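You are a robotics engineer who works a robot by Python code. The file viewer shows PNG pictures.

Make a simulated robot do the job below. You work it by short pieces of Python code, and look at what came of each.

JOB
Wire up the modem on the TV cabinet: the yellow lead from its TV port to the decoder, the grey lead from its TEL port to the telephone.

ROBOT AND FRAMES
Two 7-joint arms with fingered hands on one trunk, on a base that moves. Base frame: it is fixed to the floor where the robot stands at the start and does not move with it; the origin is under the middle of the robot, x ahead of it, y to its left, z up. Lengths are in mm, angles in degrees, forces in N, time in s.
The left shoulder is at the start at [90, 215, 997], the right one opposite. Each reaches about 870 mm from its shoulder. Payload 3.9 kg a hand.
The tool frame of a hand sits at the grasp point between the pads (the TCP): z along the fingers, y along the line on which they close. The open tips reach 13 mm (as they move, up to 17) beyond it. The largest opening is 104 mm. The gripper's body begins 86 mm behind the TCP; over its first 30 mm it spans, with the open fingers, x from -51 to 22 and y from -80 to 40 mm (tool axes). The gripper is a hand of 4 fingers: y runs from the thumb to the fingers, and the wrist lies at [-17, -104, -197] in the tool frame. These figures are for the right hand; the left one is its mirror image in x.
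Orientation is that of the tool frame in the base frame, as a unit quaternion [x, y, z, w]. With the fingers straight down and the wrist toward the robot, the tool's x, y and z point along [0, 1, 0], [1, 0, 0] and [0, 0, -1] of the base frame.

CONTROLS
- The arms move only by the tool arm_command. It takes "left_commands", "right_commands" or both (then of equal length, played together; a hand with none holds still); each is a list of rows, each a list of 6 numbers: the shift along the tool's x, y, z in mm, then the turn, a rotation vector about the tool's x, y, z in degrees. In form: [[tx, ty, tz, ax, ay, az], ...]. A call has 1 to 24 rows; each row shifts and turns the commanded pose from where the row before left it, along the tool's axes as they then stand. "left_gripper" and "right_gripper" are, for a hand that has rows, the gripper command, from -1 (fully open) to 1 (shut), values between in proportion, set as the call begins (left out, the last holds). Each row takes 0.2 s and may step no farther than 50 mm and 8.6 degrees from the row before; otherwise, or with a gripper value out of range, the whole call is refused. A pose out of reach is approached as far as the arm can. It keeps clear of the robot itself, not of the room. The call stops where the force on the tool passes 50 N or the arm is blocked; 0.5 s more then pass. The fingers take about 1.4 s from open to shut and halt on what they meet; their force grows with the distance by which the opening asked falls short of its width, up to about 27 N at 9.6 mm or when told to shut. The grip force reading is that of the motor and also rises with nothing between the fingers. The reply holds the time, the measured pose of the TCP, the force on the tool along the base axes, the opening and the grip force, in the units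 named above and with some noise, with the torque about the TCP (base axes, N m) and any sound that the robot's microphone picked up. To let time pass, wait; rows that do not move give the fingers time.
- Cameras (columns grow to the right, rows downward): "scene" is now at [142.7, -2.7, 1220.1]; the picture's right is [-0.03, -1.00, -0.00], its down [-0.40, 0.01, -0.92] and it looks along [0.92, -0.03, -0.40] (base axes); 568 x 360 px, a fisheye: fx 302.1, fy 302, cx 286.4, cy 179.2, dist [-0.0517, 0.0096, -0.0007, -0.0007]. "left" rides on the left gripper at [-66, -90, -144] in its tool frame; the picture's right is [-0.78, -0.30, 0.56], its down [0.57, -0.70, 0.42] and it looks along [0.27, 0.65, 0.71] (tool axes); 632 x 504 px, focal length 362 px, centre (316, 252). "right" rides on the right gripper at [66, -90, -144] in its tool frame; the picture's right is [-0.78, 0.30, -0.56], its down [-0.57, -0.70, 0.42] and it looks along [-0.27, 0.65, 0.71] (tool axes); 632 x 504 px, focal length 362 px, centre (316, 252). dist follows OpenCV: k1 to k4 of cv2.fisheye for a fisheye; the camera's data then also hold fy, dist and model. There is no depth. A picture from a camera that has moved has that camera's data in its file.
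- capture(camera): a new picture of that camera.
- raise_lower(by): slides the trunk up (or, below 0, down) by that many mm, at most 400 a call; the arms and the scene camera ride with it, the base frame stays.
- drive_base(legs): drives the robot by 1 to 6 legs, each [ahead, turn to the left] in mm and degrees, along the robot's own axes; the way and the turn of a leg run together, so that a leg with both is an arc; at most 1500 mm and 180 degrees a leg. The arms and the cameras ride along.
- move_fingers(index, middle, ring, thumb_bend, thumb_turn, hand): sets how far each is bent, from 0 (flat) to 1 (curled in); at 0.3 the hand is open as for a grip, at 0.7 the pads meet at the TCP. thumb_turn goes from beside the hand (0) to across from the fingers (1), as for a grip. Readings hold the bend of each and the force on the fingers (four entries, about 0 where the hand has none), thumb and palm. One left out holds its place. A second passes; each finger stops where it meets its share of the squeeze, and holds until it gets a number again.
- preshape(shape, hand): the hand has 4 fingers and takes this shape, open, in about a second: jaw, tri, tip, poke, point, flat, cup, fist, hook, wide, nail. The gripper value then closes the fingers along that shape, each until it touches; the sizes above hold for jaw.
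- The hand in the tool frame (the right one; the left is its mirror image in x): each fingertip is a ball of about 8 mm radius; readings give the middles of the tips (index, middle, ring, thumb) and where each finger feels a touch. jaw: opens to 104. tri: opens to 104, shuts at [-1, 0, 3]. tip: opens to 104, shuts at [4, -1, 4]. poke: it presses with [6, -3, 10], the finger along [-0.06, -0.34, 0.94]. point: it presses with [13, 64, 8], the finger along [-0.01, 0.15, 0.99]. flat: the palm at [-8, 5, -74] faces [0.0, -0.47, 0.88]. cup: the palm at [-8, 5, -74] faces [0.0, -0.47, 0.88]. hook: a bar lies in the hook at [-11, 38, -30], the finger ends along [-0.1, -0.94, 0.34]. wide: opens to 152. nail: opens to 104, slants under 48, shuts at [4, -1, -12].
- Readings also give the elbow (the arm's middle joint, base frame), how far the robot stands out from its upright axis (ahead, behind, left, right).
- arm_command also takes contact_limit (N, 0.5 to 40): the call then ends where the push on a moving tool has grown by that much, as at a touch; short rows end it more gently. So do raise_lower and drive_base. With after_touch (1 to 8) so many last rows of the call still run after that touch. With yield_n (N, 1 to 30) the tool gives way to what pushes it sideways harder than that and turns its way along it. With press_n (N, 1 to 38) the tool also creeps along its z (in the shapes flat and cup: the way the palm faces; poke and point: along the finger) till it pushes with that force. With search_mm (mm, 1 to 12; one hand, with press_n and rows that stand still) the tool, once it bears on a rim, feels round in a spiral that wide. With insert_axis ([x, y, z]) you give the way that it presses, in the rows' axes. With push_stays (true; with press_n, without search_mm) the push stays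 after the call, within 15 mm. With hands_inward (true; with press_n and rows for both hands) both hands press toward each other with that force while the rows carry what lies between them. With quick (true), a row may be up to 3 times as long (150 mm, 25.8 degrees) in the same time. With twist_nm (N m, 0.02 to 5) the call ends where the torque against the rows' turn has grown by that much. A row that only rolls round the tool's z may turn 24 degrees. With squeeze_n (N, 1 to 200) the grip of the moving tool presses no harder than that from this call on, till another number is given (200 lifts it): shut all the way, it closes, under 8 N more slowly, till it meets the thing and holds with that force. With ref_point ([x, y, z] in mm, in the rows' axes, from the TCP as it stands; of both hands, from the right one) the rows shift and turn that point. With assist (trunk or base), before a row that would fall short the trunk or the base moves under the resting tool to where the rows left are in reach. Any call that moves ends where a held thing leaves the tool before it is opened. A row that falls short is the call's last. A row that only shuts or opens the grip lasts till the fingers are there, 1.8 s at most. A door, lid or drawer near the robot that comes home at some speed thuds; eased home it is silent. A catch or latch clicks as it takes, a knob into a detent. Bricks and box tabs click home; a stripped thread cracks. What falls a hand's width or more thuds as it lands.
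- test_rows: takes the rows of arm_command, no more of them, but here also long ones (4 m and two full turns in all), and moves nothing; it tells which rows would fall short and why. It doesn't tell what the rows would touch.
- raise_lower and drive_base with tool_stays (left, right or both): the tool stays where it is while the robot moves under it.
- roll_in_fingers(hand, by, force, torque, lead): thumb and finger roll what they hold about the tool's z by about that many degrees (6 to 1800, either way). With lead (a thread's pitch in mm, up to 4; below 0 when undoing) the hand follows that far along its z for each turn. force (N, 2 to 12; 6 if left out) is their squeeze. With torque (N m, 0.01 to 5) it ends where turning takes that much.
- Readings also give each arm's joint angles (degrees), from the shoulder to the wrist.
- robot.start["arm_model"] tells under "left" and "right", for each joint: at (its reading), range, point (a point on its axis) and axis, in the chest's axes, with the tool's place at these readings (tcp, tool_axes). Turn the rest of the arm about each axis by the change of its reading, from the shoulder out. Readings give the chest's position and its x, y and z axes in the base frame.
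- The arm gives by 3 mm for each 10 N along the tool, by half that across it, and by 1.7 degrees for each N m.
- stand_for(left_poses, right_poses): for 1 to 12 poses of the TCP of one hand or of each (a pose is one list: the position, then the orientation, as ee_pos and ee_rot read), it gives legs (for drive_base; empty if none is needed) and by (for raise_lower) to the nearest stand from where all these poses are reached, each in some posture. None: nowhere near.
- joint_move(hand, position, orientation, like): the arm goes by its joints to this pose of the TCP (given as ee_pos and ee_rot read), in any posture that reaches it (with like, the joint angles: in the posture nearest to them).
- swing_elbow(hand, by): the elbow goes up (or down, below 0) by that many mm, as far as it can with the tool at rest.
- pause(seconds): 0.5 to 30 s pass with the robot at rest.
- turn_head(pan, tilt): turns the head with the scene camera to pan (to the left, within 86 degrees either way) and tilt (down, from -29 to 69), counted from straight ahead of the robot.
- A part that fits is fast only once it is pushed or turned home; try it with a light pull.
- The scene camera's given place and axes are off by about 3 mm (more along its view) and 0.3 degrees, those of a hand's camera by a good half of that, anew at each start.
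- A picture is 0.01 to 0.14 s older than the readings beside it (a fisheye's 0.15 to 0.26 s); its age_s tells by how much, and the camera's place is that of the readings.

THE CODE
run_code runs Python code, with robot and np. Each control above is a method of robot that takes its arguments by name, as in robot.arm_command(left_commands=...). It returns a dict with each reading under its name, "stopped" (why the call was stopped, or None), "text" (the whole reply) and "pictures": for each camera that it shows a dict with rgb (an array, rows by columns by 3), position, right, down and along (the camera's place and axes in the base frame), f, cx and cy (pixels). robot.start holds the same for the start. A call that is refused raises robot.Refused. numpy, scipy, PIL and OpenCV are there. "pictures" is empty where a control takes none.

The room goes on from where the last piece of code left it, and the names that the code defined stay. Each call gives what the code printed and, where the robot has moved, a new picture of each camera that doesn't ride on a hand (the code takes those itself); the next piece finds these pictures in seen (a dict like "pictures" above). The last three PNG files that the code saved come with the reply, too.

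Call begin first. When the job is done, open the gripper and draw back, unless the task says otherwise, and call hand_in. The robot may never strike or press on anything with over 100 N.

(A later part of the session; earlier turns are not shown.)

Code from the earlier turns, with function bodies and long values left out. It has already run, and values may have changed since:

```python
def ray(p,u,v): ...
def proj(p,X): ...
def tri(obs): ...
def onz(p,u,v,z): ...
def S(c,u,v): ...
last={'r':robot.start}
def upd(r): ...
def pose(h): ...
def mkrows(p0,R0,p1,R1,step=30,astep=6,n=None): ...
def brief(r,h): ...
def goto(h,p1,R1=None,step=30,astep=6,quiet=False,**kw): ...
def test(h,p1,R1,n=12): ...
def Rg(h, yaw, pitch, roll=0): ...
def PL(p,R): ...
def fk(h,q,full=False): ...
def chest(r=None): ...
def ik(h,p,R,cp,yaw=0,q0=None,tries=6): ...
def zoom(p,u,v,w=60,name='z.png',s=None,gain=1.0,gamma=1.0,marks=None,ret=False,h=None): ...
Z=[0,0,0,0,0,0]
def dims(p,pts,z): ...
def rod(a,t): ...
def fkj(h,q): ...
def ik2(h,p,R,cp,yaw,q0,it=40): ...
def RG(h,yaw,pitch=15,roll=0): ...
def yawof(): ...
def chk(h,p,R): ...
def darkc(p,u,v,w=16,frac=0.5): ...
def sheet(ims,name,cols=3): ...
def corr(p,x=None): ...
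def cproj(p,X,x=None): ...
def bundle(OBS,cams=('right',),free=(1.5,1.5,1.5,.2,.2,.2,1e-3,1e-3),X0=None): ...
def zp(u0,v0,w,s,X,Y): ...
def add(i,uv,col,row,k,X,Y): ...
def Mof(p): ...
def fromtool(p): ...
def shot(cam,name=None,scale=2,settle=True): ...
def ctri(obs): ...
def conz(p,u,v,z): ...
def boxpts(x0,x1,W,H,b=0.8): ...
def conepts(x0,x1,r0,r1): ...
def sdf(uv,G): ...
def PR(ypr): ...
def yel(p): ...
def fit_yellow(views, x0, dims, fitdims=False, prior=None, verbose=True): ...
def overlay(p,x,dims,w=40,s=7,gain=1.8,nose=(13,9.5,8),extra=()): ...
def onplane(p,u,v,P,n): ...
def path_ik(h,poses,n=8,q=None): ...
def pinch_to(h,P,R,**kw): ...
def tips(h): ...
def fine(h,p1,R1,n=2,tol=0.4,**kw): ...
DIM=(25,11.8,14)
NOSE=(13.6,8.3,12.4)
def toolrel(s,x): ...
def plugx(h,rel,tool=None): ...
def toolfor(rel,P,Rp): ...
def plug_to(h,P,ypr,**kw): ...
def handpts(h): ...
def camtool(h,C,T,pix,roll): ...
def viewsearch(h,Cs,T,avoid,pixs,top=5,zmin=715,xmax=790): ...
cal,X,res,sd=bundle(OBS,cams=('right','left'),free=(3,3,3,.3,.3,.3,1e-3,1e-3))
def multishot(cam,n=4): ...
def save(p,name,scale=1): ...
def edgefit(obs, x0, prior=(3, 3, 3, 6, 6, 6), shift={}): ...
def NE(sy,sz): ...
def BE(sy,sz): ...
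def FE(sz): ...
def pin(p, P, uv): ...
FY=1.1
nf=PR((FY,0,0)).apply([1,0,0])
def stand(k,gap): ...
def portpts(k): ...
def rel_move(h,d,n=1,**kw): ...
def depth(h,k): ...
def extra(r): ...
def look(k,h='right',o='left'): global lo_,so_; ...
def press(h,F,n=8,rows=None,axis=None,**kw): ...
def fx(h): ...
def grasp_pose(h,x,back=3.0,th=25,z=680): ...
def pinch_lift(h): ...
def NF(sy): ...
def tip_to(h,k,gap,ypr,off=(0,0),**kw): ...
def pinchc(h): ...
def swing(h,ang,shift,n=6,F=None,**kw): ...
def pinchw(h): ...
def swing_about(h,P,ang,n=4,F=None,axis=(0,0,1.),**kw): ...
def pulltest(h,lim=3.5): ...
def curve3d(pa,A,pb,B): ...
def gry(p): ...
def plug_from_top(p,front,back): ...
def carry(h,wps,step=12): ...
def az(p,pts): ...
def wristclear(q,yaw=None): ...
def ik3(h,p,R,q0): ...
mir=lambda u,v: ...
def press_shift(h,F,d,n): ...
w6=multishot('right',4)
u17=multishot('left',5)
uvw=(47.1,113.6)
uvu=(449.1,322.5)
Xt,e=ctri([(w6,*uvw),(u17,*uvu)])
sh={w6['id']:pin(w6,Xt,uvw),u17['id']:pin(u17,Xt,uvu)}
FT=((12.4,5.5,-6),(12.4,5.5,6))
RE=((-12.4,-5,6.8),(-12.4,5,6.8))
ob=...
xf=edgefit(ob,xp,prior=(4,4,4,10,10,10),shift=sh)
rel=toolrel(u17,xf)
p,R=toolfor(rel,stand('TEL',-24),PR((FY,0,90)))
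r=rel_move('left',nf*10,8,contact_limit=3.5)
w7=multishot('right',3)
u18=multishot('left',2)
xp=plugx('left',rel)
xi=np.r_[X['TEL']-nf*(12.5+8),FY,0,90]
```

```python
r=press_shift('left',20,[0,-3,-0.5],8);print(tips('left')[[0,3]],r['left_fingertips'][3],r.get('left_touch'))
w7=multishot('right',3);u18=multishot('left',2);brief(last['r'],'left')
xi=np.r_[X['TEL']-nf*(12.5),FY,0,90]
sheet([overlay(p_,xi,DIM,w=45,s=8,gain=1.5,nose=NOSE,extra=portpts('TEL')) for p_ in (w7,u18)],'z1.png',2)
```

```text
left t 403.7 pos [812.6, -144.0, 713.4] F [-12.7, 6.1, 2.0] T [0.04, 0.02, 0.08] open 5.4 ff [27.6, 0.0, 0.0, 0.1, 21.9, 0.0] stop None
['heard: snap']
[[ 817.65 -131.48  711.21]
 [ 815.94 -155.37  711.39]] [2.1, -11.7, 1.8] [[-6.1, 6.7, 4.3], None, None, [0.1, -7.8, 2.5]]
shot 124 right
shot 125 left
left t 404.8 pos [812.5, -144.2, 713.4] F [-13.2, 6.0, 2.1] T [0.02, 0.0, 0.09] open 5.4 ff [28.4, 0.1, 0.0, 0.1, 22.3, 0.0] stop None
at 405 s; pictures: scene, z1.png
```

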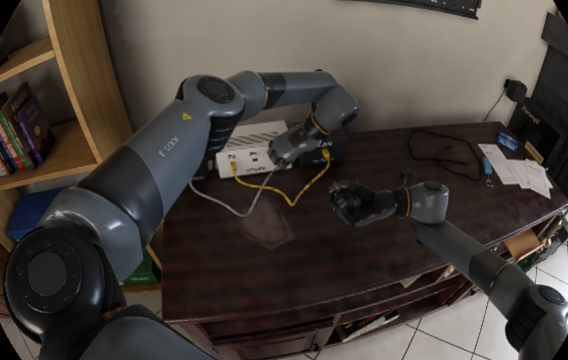

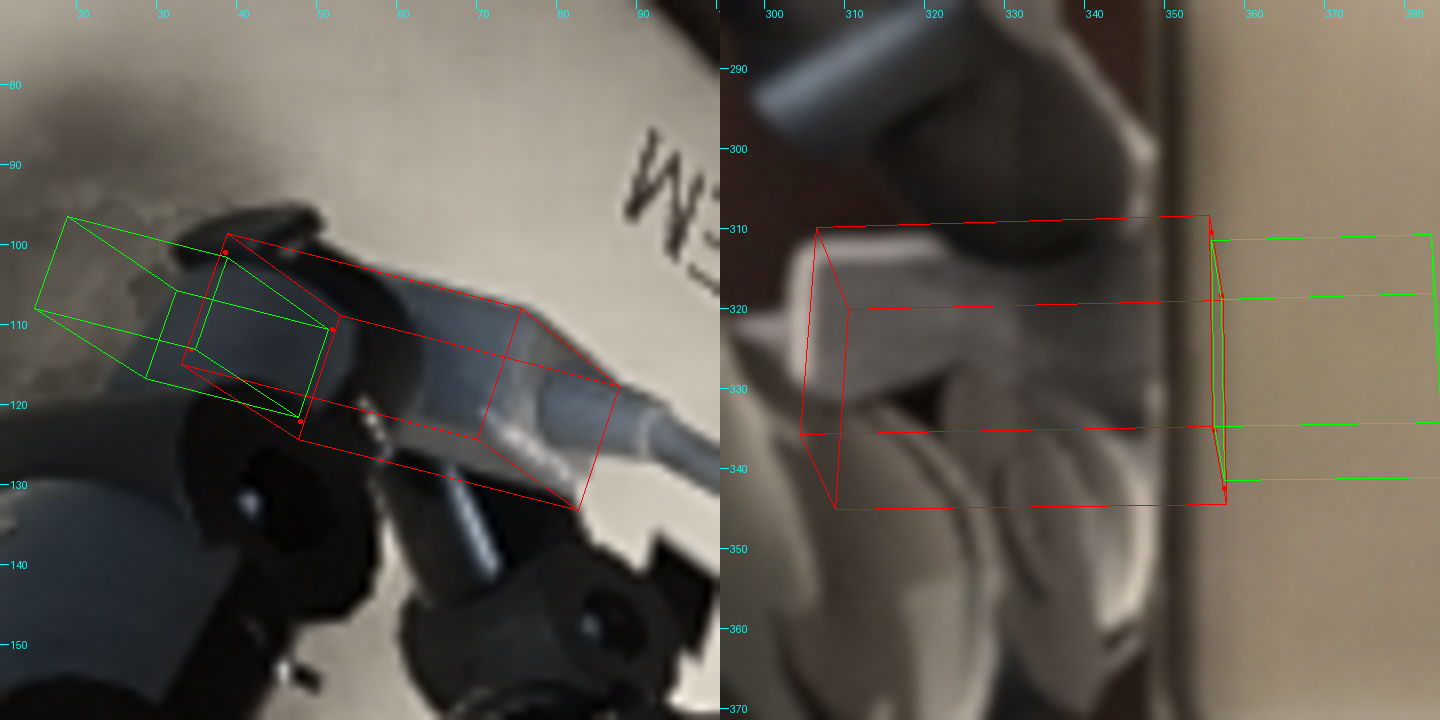

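```python
r=rel_move('left',-nf*3+[0,2.5,0],2)
pulltest('left')
w8=multishot('right',2)
p,R=pose('left');row=list(map(float,R.inv().apply(-nf*0.6)))+[0,0,0]
r=upd(robot.arm_command(left_commands=[Z,Z,row,row,row,row],left_gripper=0.55));brief(r,'left');extra(r)
r=rel_move('left',[-14,0,30],5,contact_limit=4);extra(r)
r=rel_move('left',[-30,0,70],5,contact_limit=5);extra(r)
w9=multishot('right',3)
sheet([zoom(p_,62,115,45,s=8,gain=1.5,ret=True) for p_ in (w8,w9)],'z2.png',2);save(w9,'v1.png',1.5)
```

```text
left t 405.6 pos [811.6, -144.8, 713.0] F [-7.9, 2.3, 1.5] T [0.01, 0.02, 0.0] open 5.4 ff [26.8, 0.0, 0.0, 0.0, 24.4, 0.0] stop None
F -8.1 [ 816.35 -143.81  710.98]
left t 406.5 pos [811.7, -143.1, 712.1] F [-2.2, 0.4, 1.7] T [-0.03, -0.04, -0.03] open 5.4 ff [25.8, 0.1, 0.0, 0.1, 25.5, 0.1] stop None
F -2.9 [ 817.32 -142.85  711.04]
left t 407.5 pos [810.6, -143.3, 712.5] F [-1.2, -1.8, 0.8] T [0.01, 0.0, -0.12] open 5.5 ff [25.4, 0.0, 0.0, 0.1, 26.5, 0.0] stop None
F -1.4 [ 816.22 -142.96  711.33]
left t 408.5 pos [809.3, -143.8, 712.6] F [1.3, -2.2, 0.5] T [-0.01, -0.01, -0.09] open 5.5 ff [24.7, 0.0, 0.1, 0.1, 26.6, 0.1] stop None
F 1.0 [ 814.72 -143.96  711.5 ]
left t 409.4 pos [808.8, -143.7, 712.5] F [3.8, -2.7, 0.6] T [-0.01, -0.04, -0.1] open 5.4 ff [24.4, 0.0, 0.0, 0.0, 26.8, 0.0] stop None
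F 3.6 [ 814.63 -144.22  711.35]
shot 126 right
left t 413.2 pos [805.2, -143.7, 712.0] F [-0.2, -0.6, 0.9] T [0.01, 0.03, 0.0] open 26.7 ff [0.0, 0.0, 0.0, 0.0, 0.0, 0.0] stop None
[]
left t 415.0 pos [792.8, -142.6, 742.2] F [0.5, -0.5, 0.2] T [0.01, 0.02, 0.03] open 26.7 ff [0.0, 0.1, 0.0, 0.0, 0.0, 0.0] stop None
[]
left t 418.6 pos [761.2, -143.8, 812.0] F [-1.0, 0.1, -0.7] T [0.02, 0.0, 0.02] open 26.7 ff [0.0, 0.1, 0.0, 0.1, 0.2, 0.0] stop None
[]
shot 127 right
at 419 s; pictures: scene, z2.png, v1.png
```

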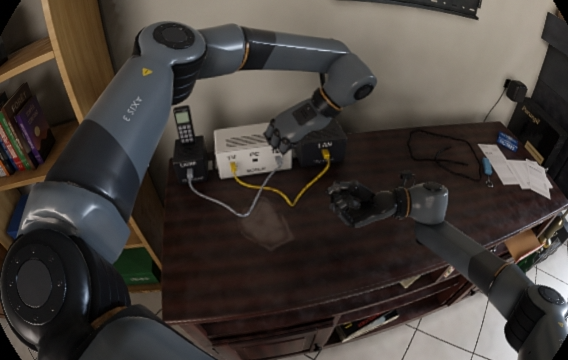

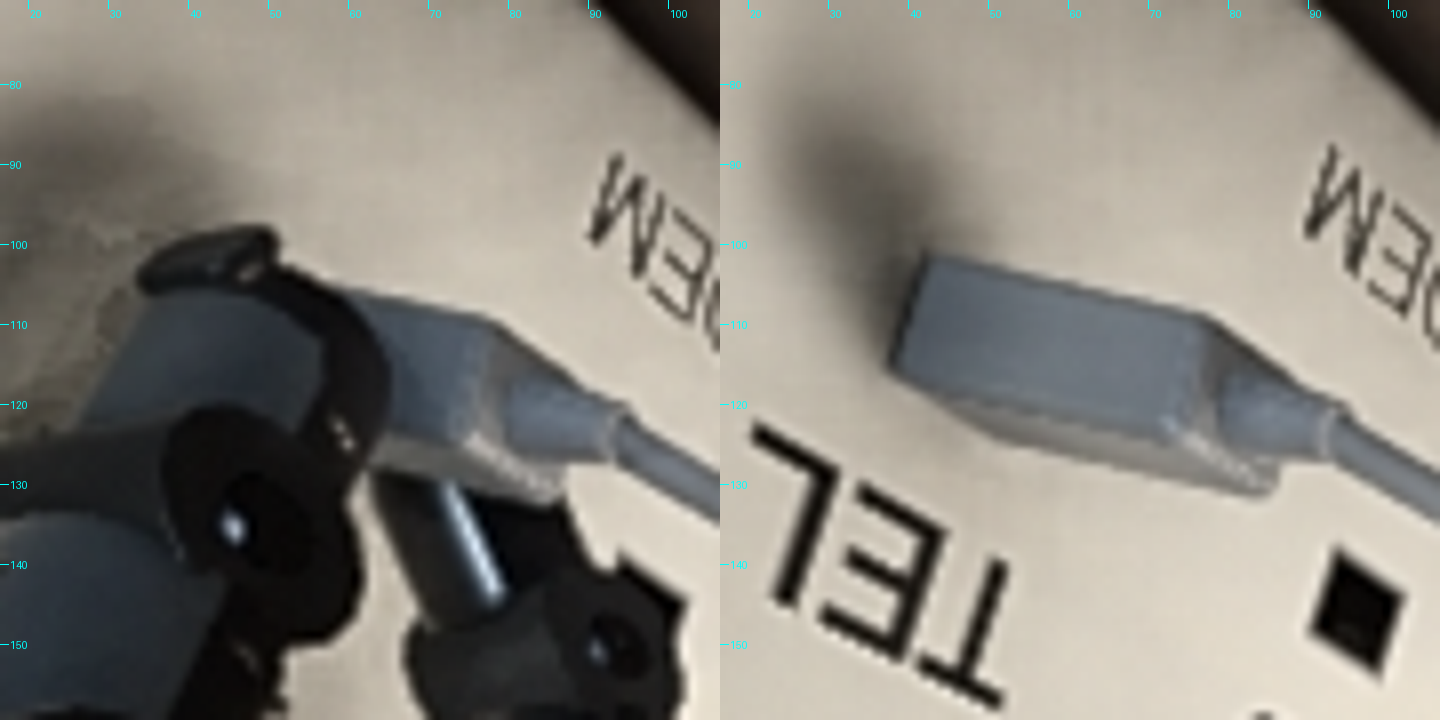

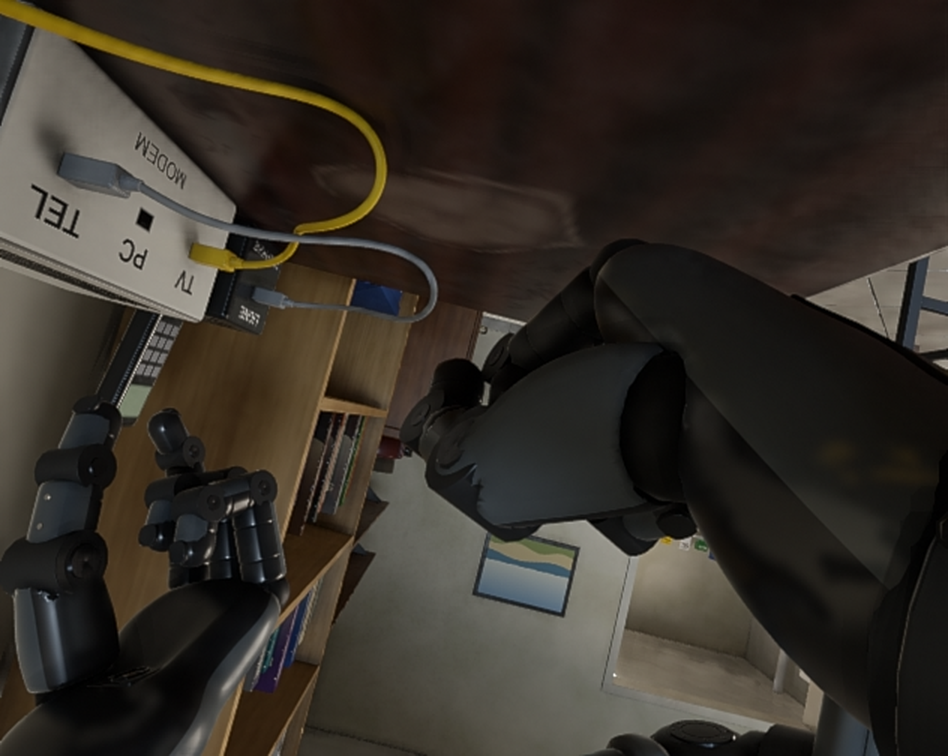

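```python
goto('right',(520,-430,880))
upd(robot.preshape(shape='jaw',hand='right'))
for P,R_ in [((700,-90,850),RG('left',-30,20)),((660,20,850),RG('left',-75,20))]:
    t=test('left',P,R_)
    if 'every row is in reach' not in t: print(t);break
    goto('left',P,R_)
uf=multishot('left',4);save(uf,'v0.png',2)
ims=[]
for k in ('LIGNE','TV','TEL','LAN'):
    xi=np.r_[X[k]-nf*12.5,FY,0,90];c=cproj(uf,xi[:3]);print(k,c)
    ims.append(overlay(uf,xi,DIM,w=28,s=8,gain=1.6,nose=(0.1,8.3,12.4)))
sheet(ims,'z1.png',4)
```

```text
right t 421.3 pos [520.5, -429.5, 881.8] F [0.4, -0.1, 0.0] T [-0.03, 0.03, 0.05] open 0.2 ff [0.0, 0.1, 0.0, 0.1, 0.1, 0.1] stop None
  err [0.5 0.5 1.8] 0.13 q [60.6, 47.6, -75.2, 53.5, -11.4, 94.4, -92.0]
   ["right joints allow a turn about the tool's z of: [20.0, -100.0]"]
left t 424.1 pos [699.5, -88.6, 849.9] F [0.3, -0.4, 0.3] T [0.01, -0.01, 0.01] open 26.7 ff [0.1, 0.1, 0.0, 0.0, 0.0, 0.0] stop None
  err [-0.5  1.4 -0.1] 0.41 q [105.4, 76.7, -104.9, 106.9, -98.0, 98.5, -13.5]
   ["left joints allow a turn about the tool's z of: [130.0, -200.0]"]
left t 426.1 pos [658.3, 17.6, 851.5] F [0.7, -0.4, 0.3] T [0.02, -0.02, -0.02] open 26.7 ff [0.1, 0.0, 0.1, 0.0, 0.1, 0.0] stop None
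  err [-1.7 -2.4  1.5] 0.09 q [107.2, 126.9, -107.1, 139.5, -115.2, 75.6, -67.6]
   ["left joints allow a turn about the tool's z of: [50.0, -300.0]"]
shot 128 left
LIGNE [309.25 231.06]
TV [418.34 231.34]
TEL [556.71 230.94]
LAN [740.23 232.26]
at 427 s; pictures: scene, v0.png, z1.png
```

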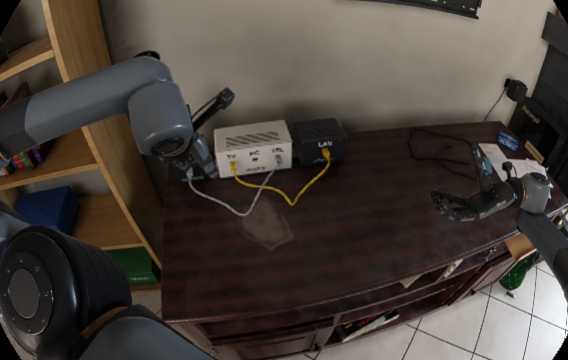

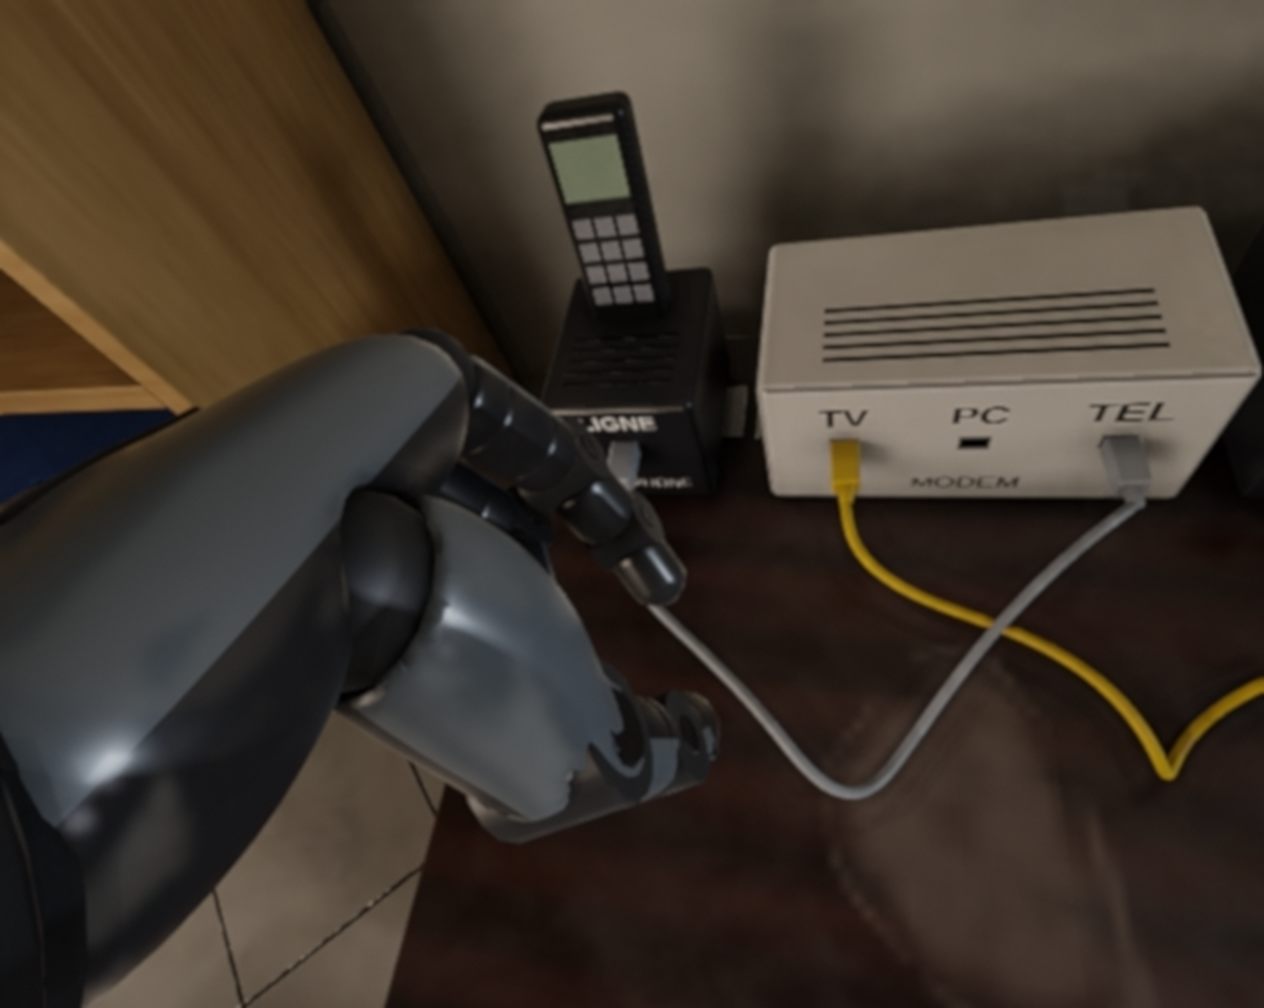

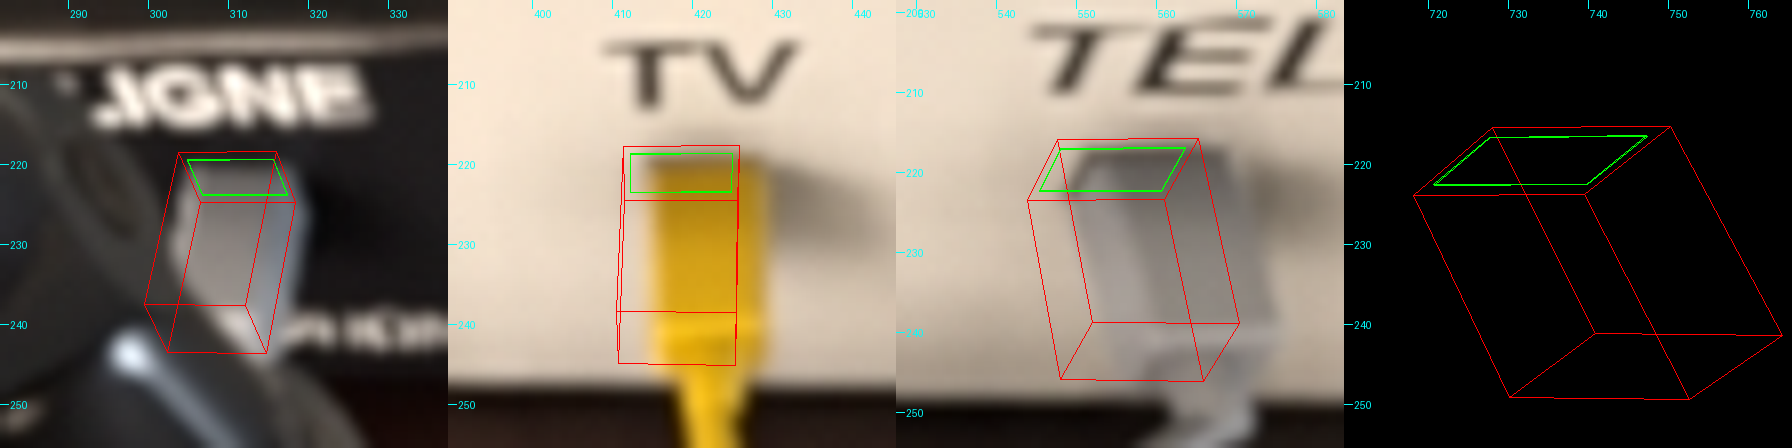

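```python
r=robot.raise_lower(by=60); print(r['text'][:900]); 
r=robot.preshape(shape='jaw',hand='left'); print(r['stopped'])
r=robot.drive_base(legs=[[-120,0]]); print(r['text'][:2500])
```

```text
clock: 427.9
left_ee_pos: [660.6, 19.8, 909.9]
left_ee_rot: [0.487, 0.856, -0.124, 0.122]
left_force: [0.0, -0.4, 0.8]
left_torque: [-0.03, 0.01, 0.01]
left_opening: 26.7
left_grip_force: 0.0
left_shape: tip
left_bend: [0.61, 0.93, 0.95, 0.6, 1.0]
left_finger forces: [0.0, 0.0, 0.0, 0.0, 0.0, 0.0]
left_fingertips: [[-7.9, 18.7, 4.0], [11.3, -3.4, -46.0], [31.0, -7.0, -53.4], [0.4, -20.7, 2.5]]
left_joint angles: [109.0, 127.1, -108.8, 139.4, -115.6, 76.0, -67.8]
left_elbow: [445.3, 367.9, 1155.2]
right_ee_pos: [521.4, -428.8, 940.7]
right_ee_rot: [-0.462, 0.22, -0.039, 0.859]
right_force: [-0.1, 0.0, 0.4]
right_torque: [-0.02, 0.01, -0.01]
right_opening: 102.5
right_grip_force: 0.1
right_shape: jaw
right_bend: [0.32, 0.3, 0.3, 0.3, 0.98]
right_finger forces: [0.0, 0.0, 0.1, 0.1, 0.0, 0.0]
right_fingertips: [[12.4, 55.6, 3.8], [-10.9, 59.0, 3.8], [-34.5, 60.1, 0.1], [-0.4, -59.8, 0.3]]
ri
None
clock: 430.6
left_ee_pos: [566.5, 94.4, 909.4]
left_ee_rot: [0.487, 0.856, -0.124, 0.122]
left_force: [-1.2, -0.6, -1.1]
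left_torque: [0.04, 0.0, -0.01]
left_opening: 101.4
left_grip_force: 0.0
left_shape: jaw
left_bend: [0.31, 0.3, 0.3, 0.29, 0.98]
left_finger forces: [0.0, 0.0, 0.0, 0.0, 0.1, 0.0]
left_fingertips: [[-11.9, 59.1, 3.2], [10.8, 58.7, 4.5], [34.9, 59.4, 0.2], [0.3, -59.8, 1.2]]
left_joint angles: [109.0, 127.1, -108.8, 139.4, -115.5, 76.1, -67.8]
left_elbow: [348.3, 446.4, 1154.7]
right_ee_pos: [427.5, -354.3, 940.2]
right_ee_rot: [-0.462, 0.22, -0.039, 0.859]
right_force: [0.3, -0.6, 0.4]
right_torque: [0.02, 0.01, 0.03]
right_opening: 102.5
right_grip_force: 0.0
right_shape: jaw
right_bend: [0.32, 0.3, 0.3, 0.3, 0.98]
right_finger forces: [0.0, 0.0, 0.1, 0.0, 0.0, 0.0]
right_fingertips: [[12.4, 55.6, 3.8], [-10.9, 59.0, 3.8], [-34.5, 60.1, 0.1], [-0.4, -59.8, 0.3]]
right_joint angles: [61.0, 47.8, -76.2, 53.6, -10.6, 94.3, -92.3]
right_elbow: [35.8, -415.9, 1006.4]
trunk travel left (down, up): [-531.0, 409.0]
robot x, y, heading: [26.0, 74.6, -38.8]
stands out: [739.0, 235.0, 566.0, 436.0]
chest position: [21.7, 74.8, 1078.2]
chest axes: [[0.7791, -0.6269, -0.0009], [0.6269, 0.7791, 0.0], [0.0007, -0.0005, 1.0]]
head pan, tilt: [28.0, 44.9]
at 431 s; pictures: scene
```

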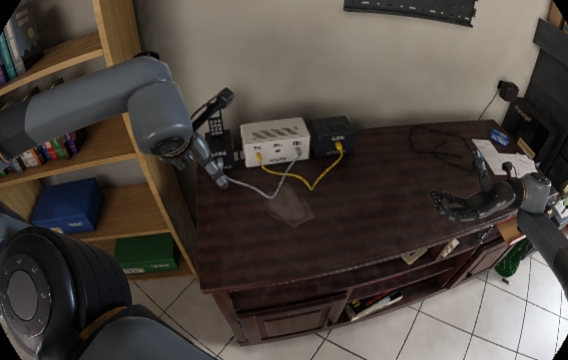

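```python
from PIL import Image
robot.pause(seconds=2)
for cam in ['left','scene']:
    r=robot.capture(camera=cam); im=Image.fromarray(np.asarray(r['pictures'][cam]['rgb']).astype('uint8'))
    if cam=='scene': im=im.crop((180,80,380,230)).resize((1000,750),Image.LANCZOS)
    else: im=im.resize((1264,1008),Image.LANCZOS)
    im.save(f'final_{cam}.png')
```

```text
at 433 s; pictures: scene, final_left.png, final_scene.png
```

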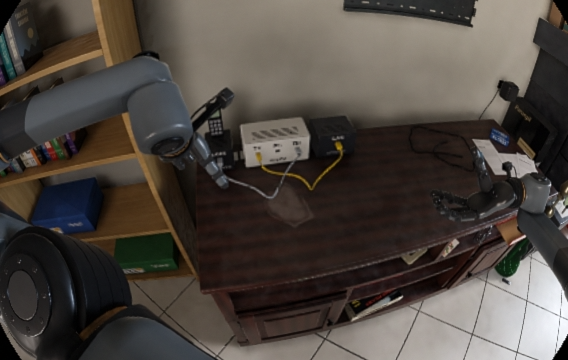

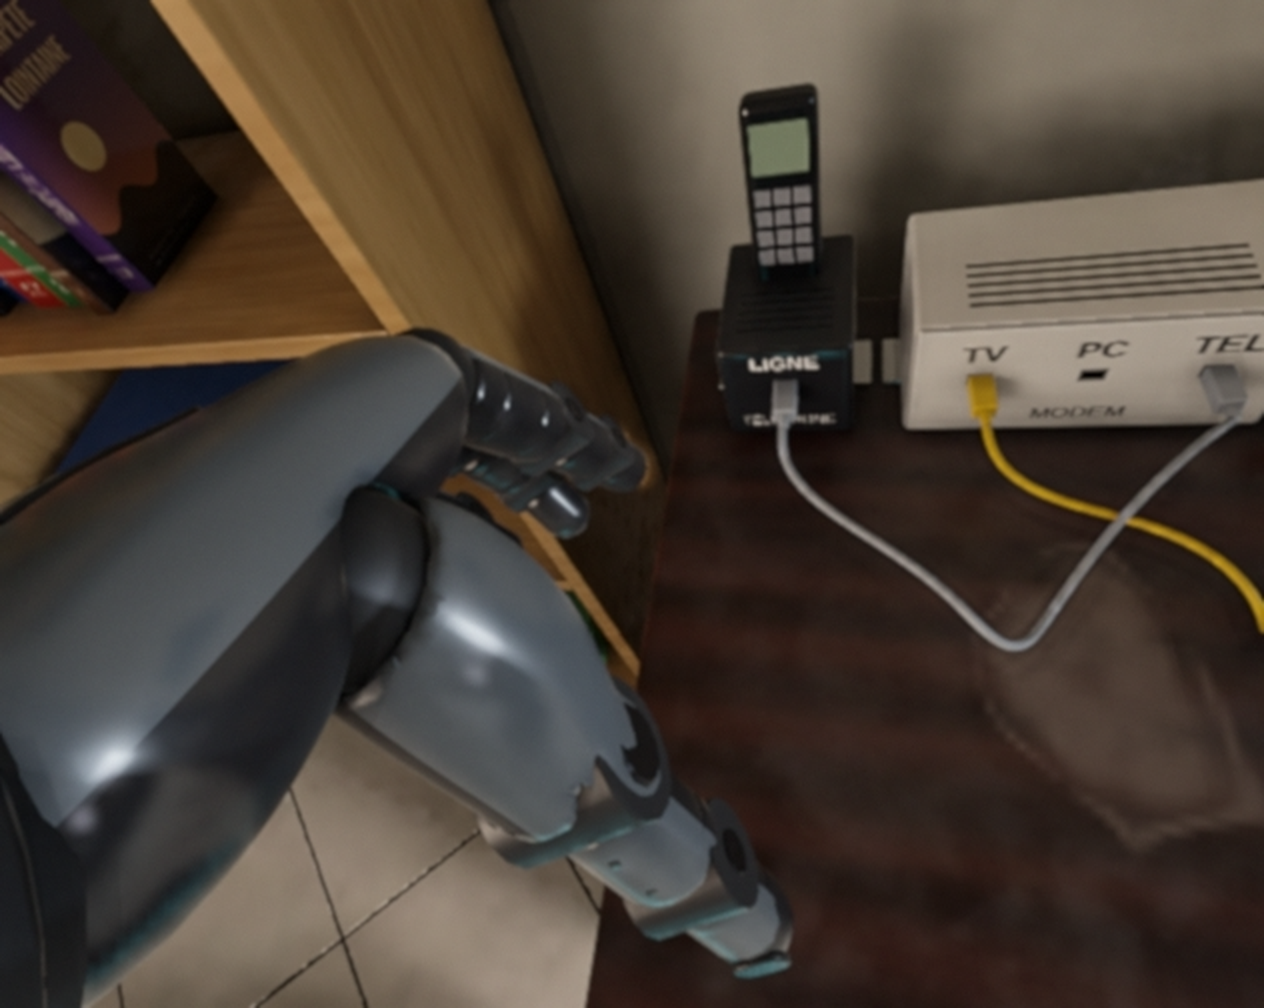

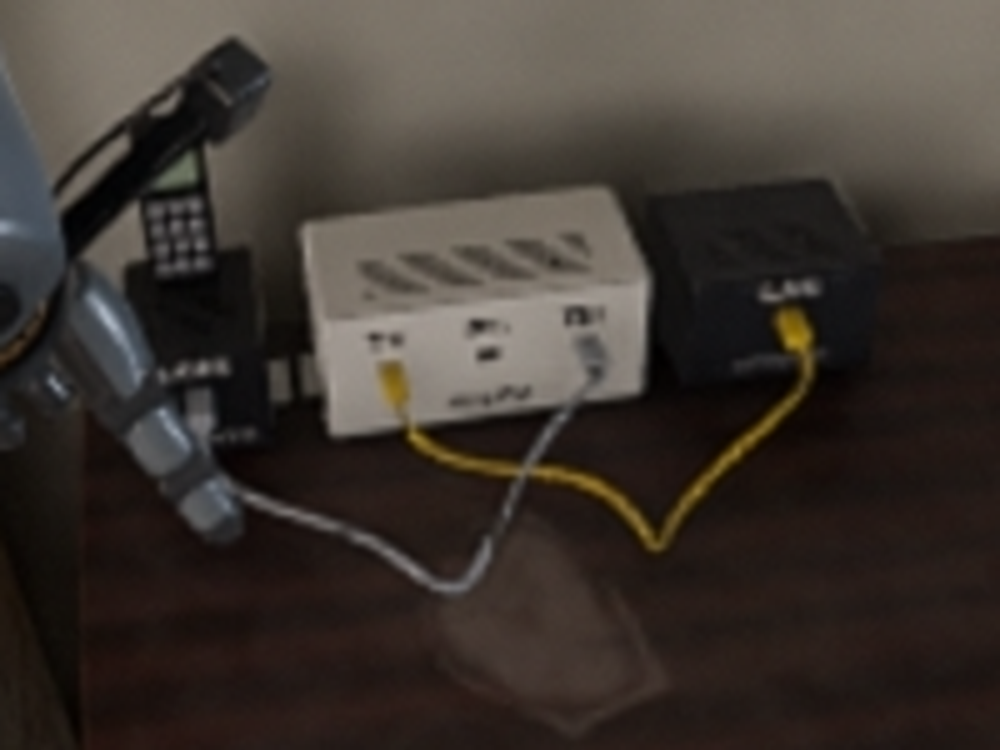

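Request:
hand_in()

```text
Handed in.
```

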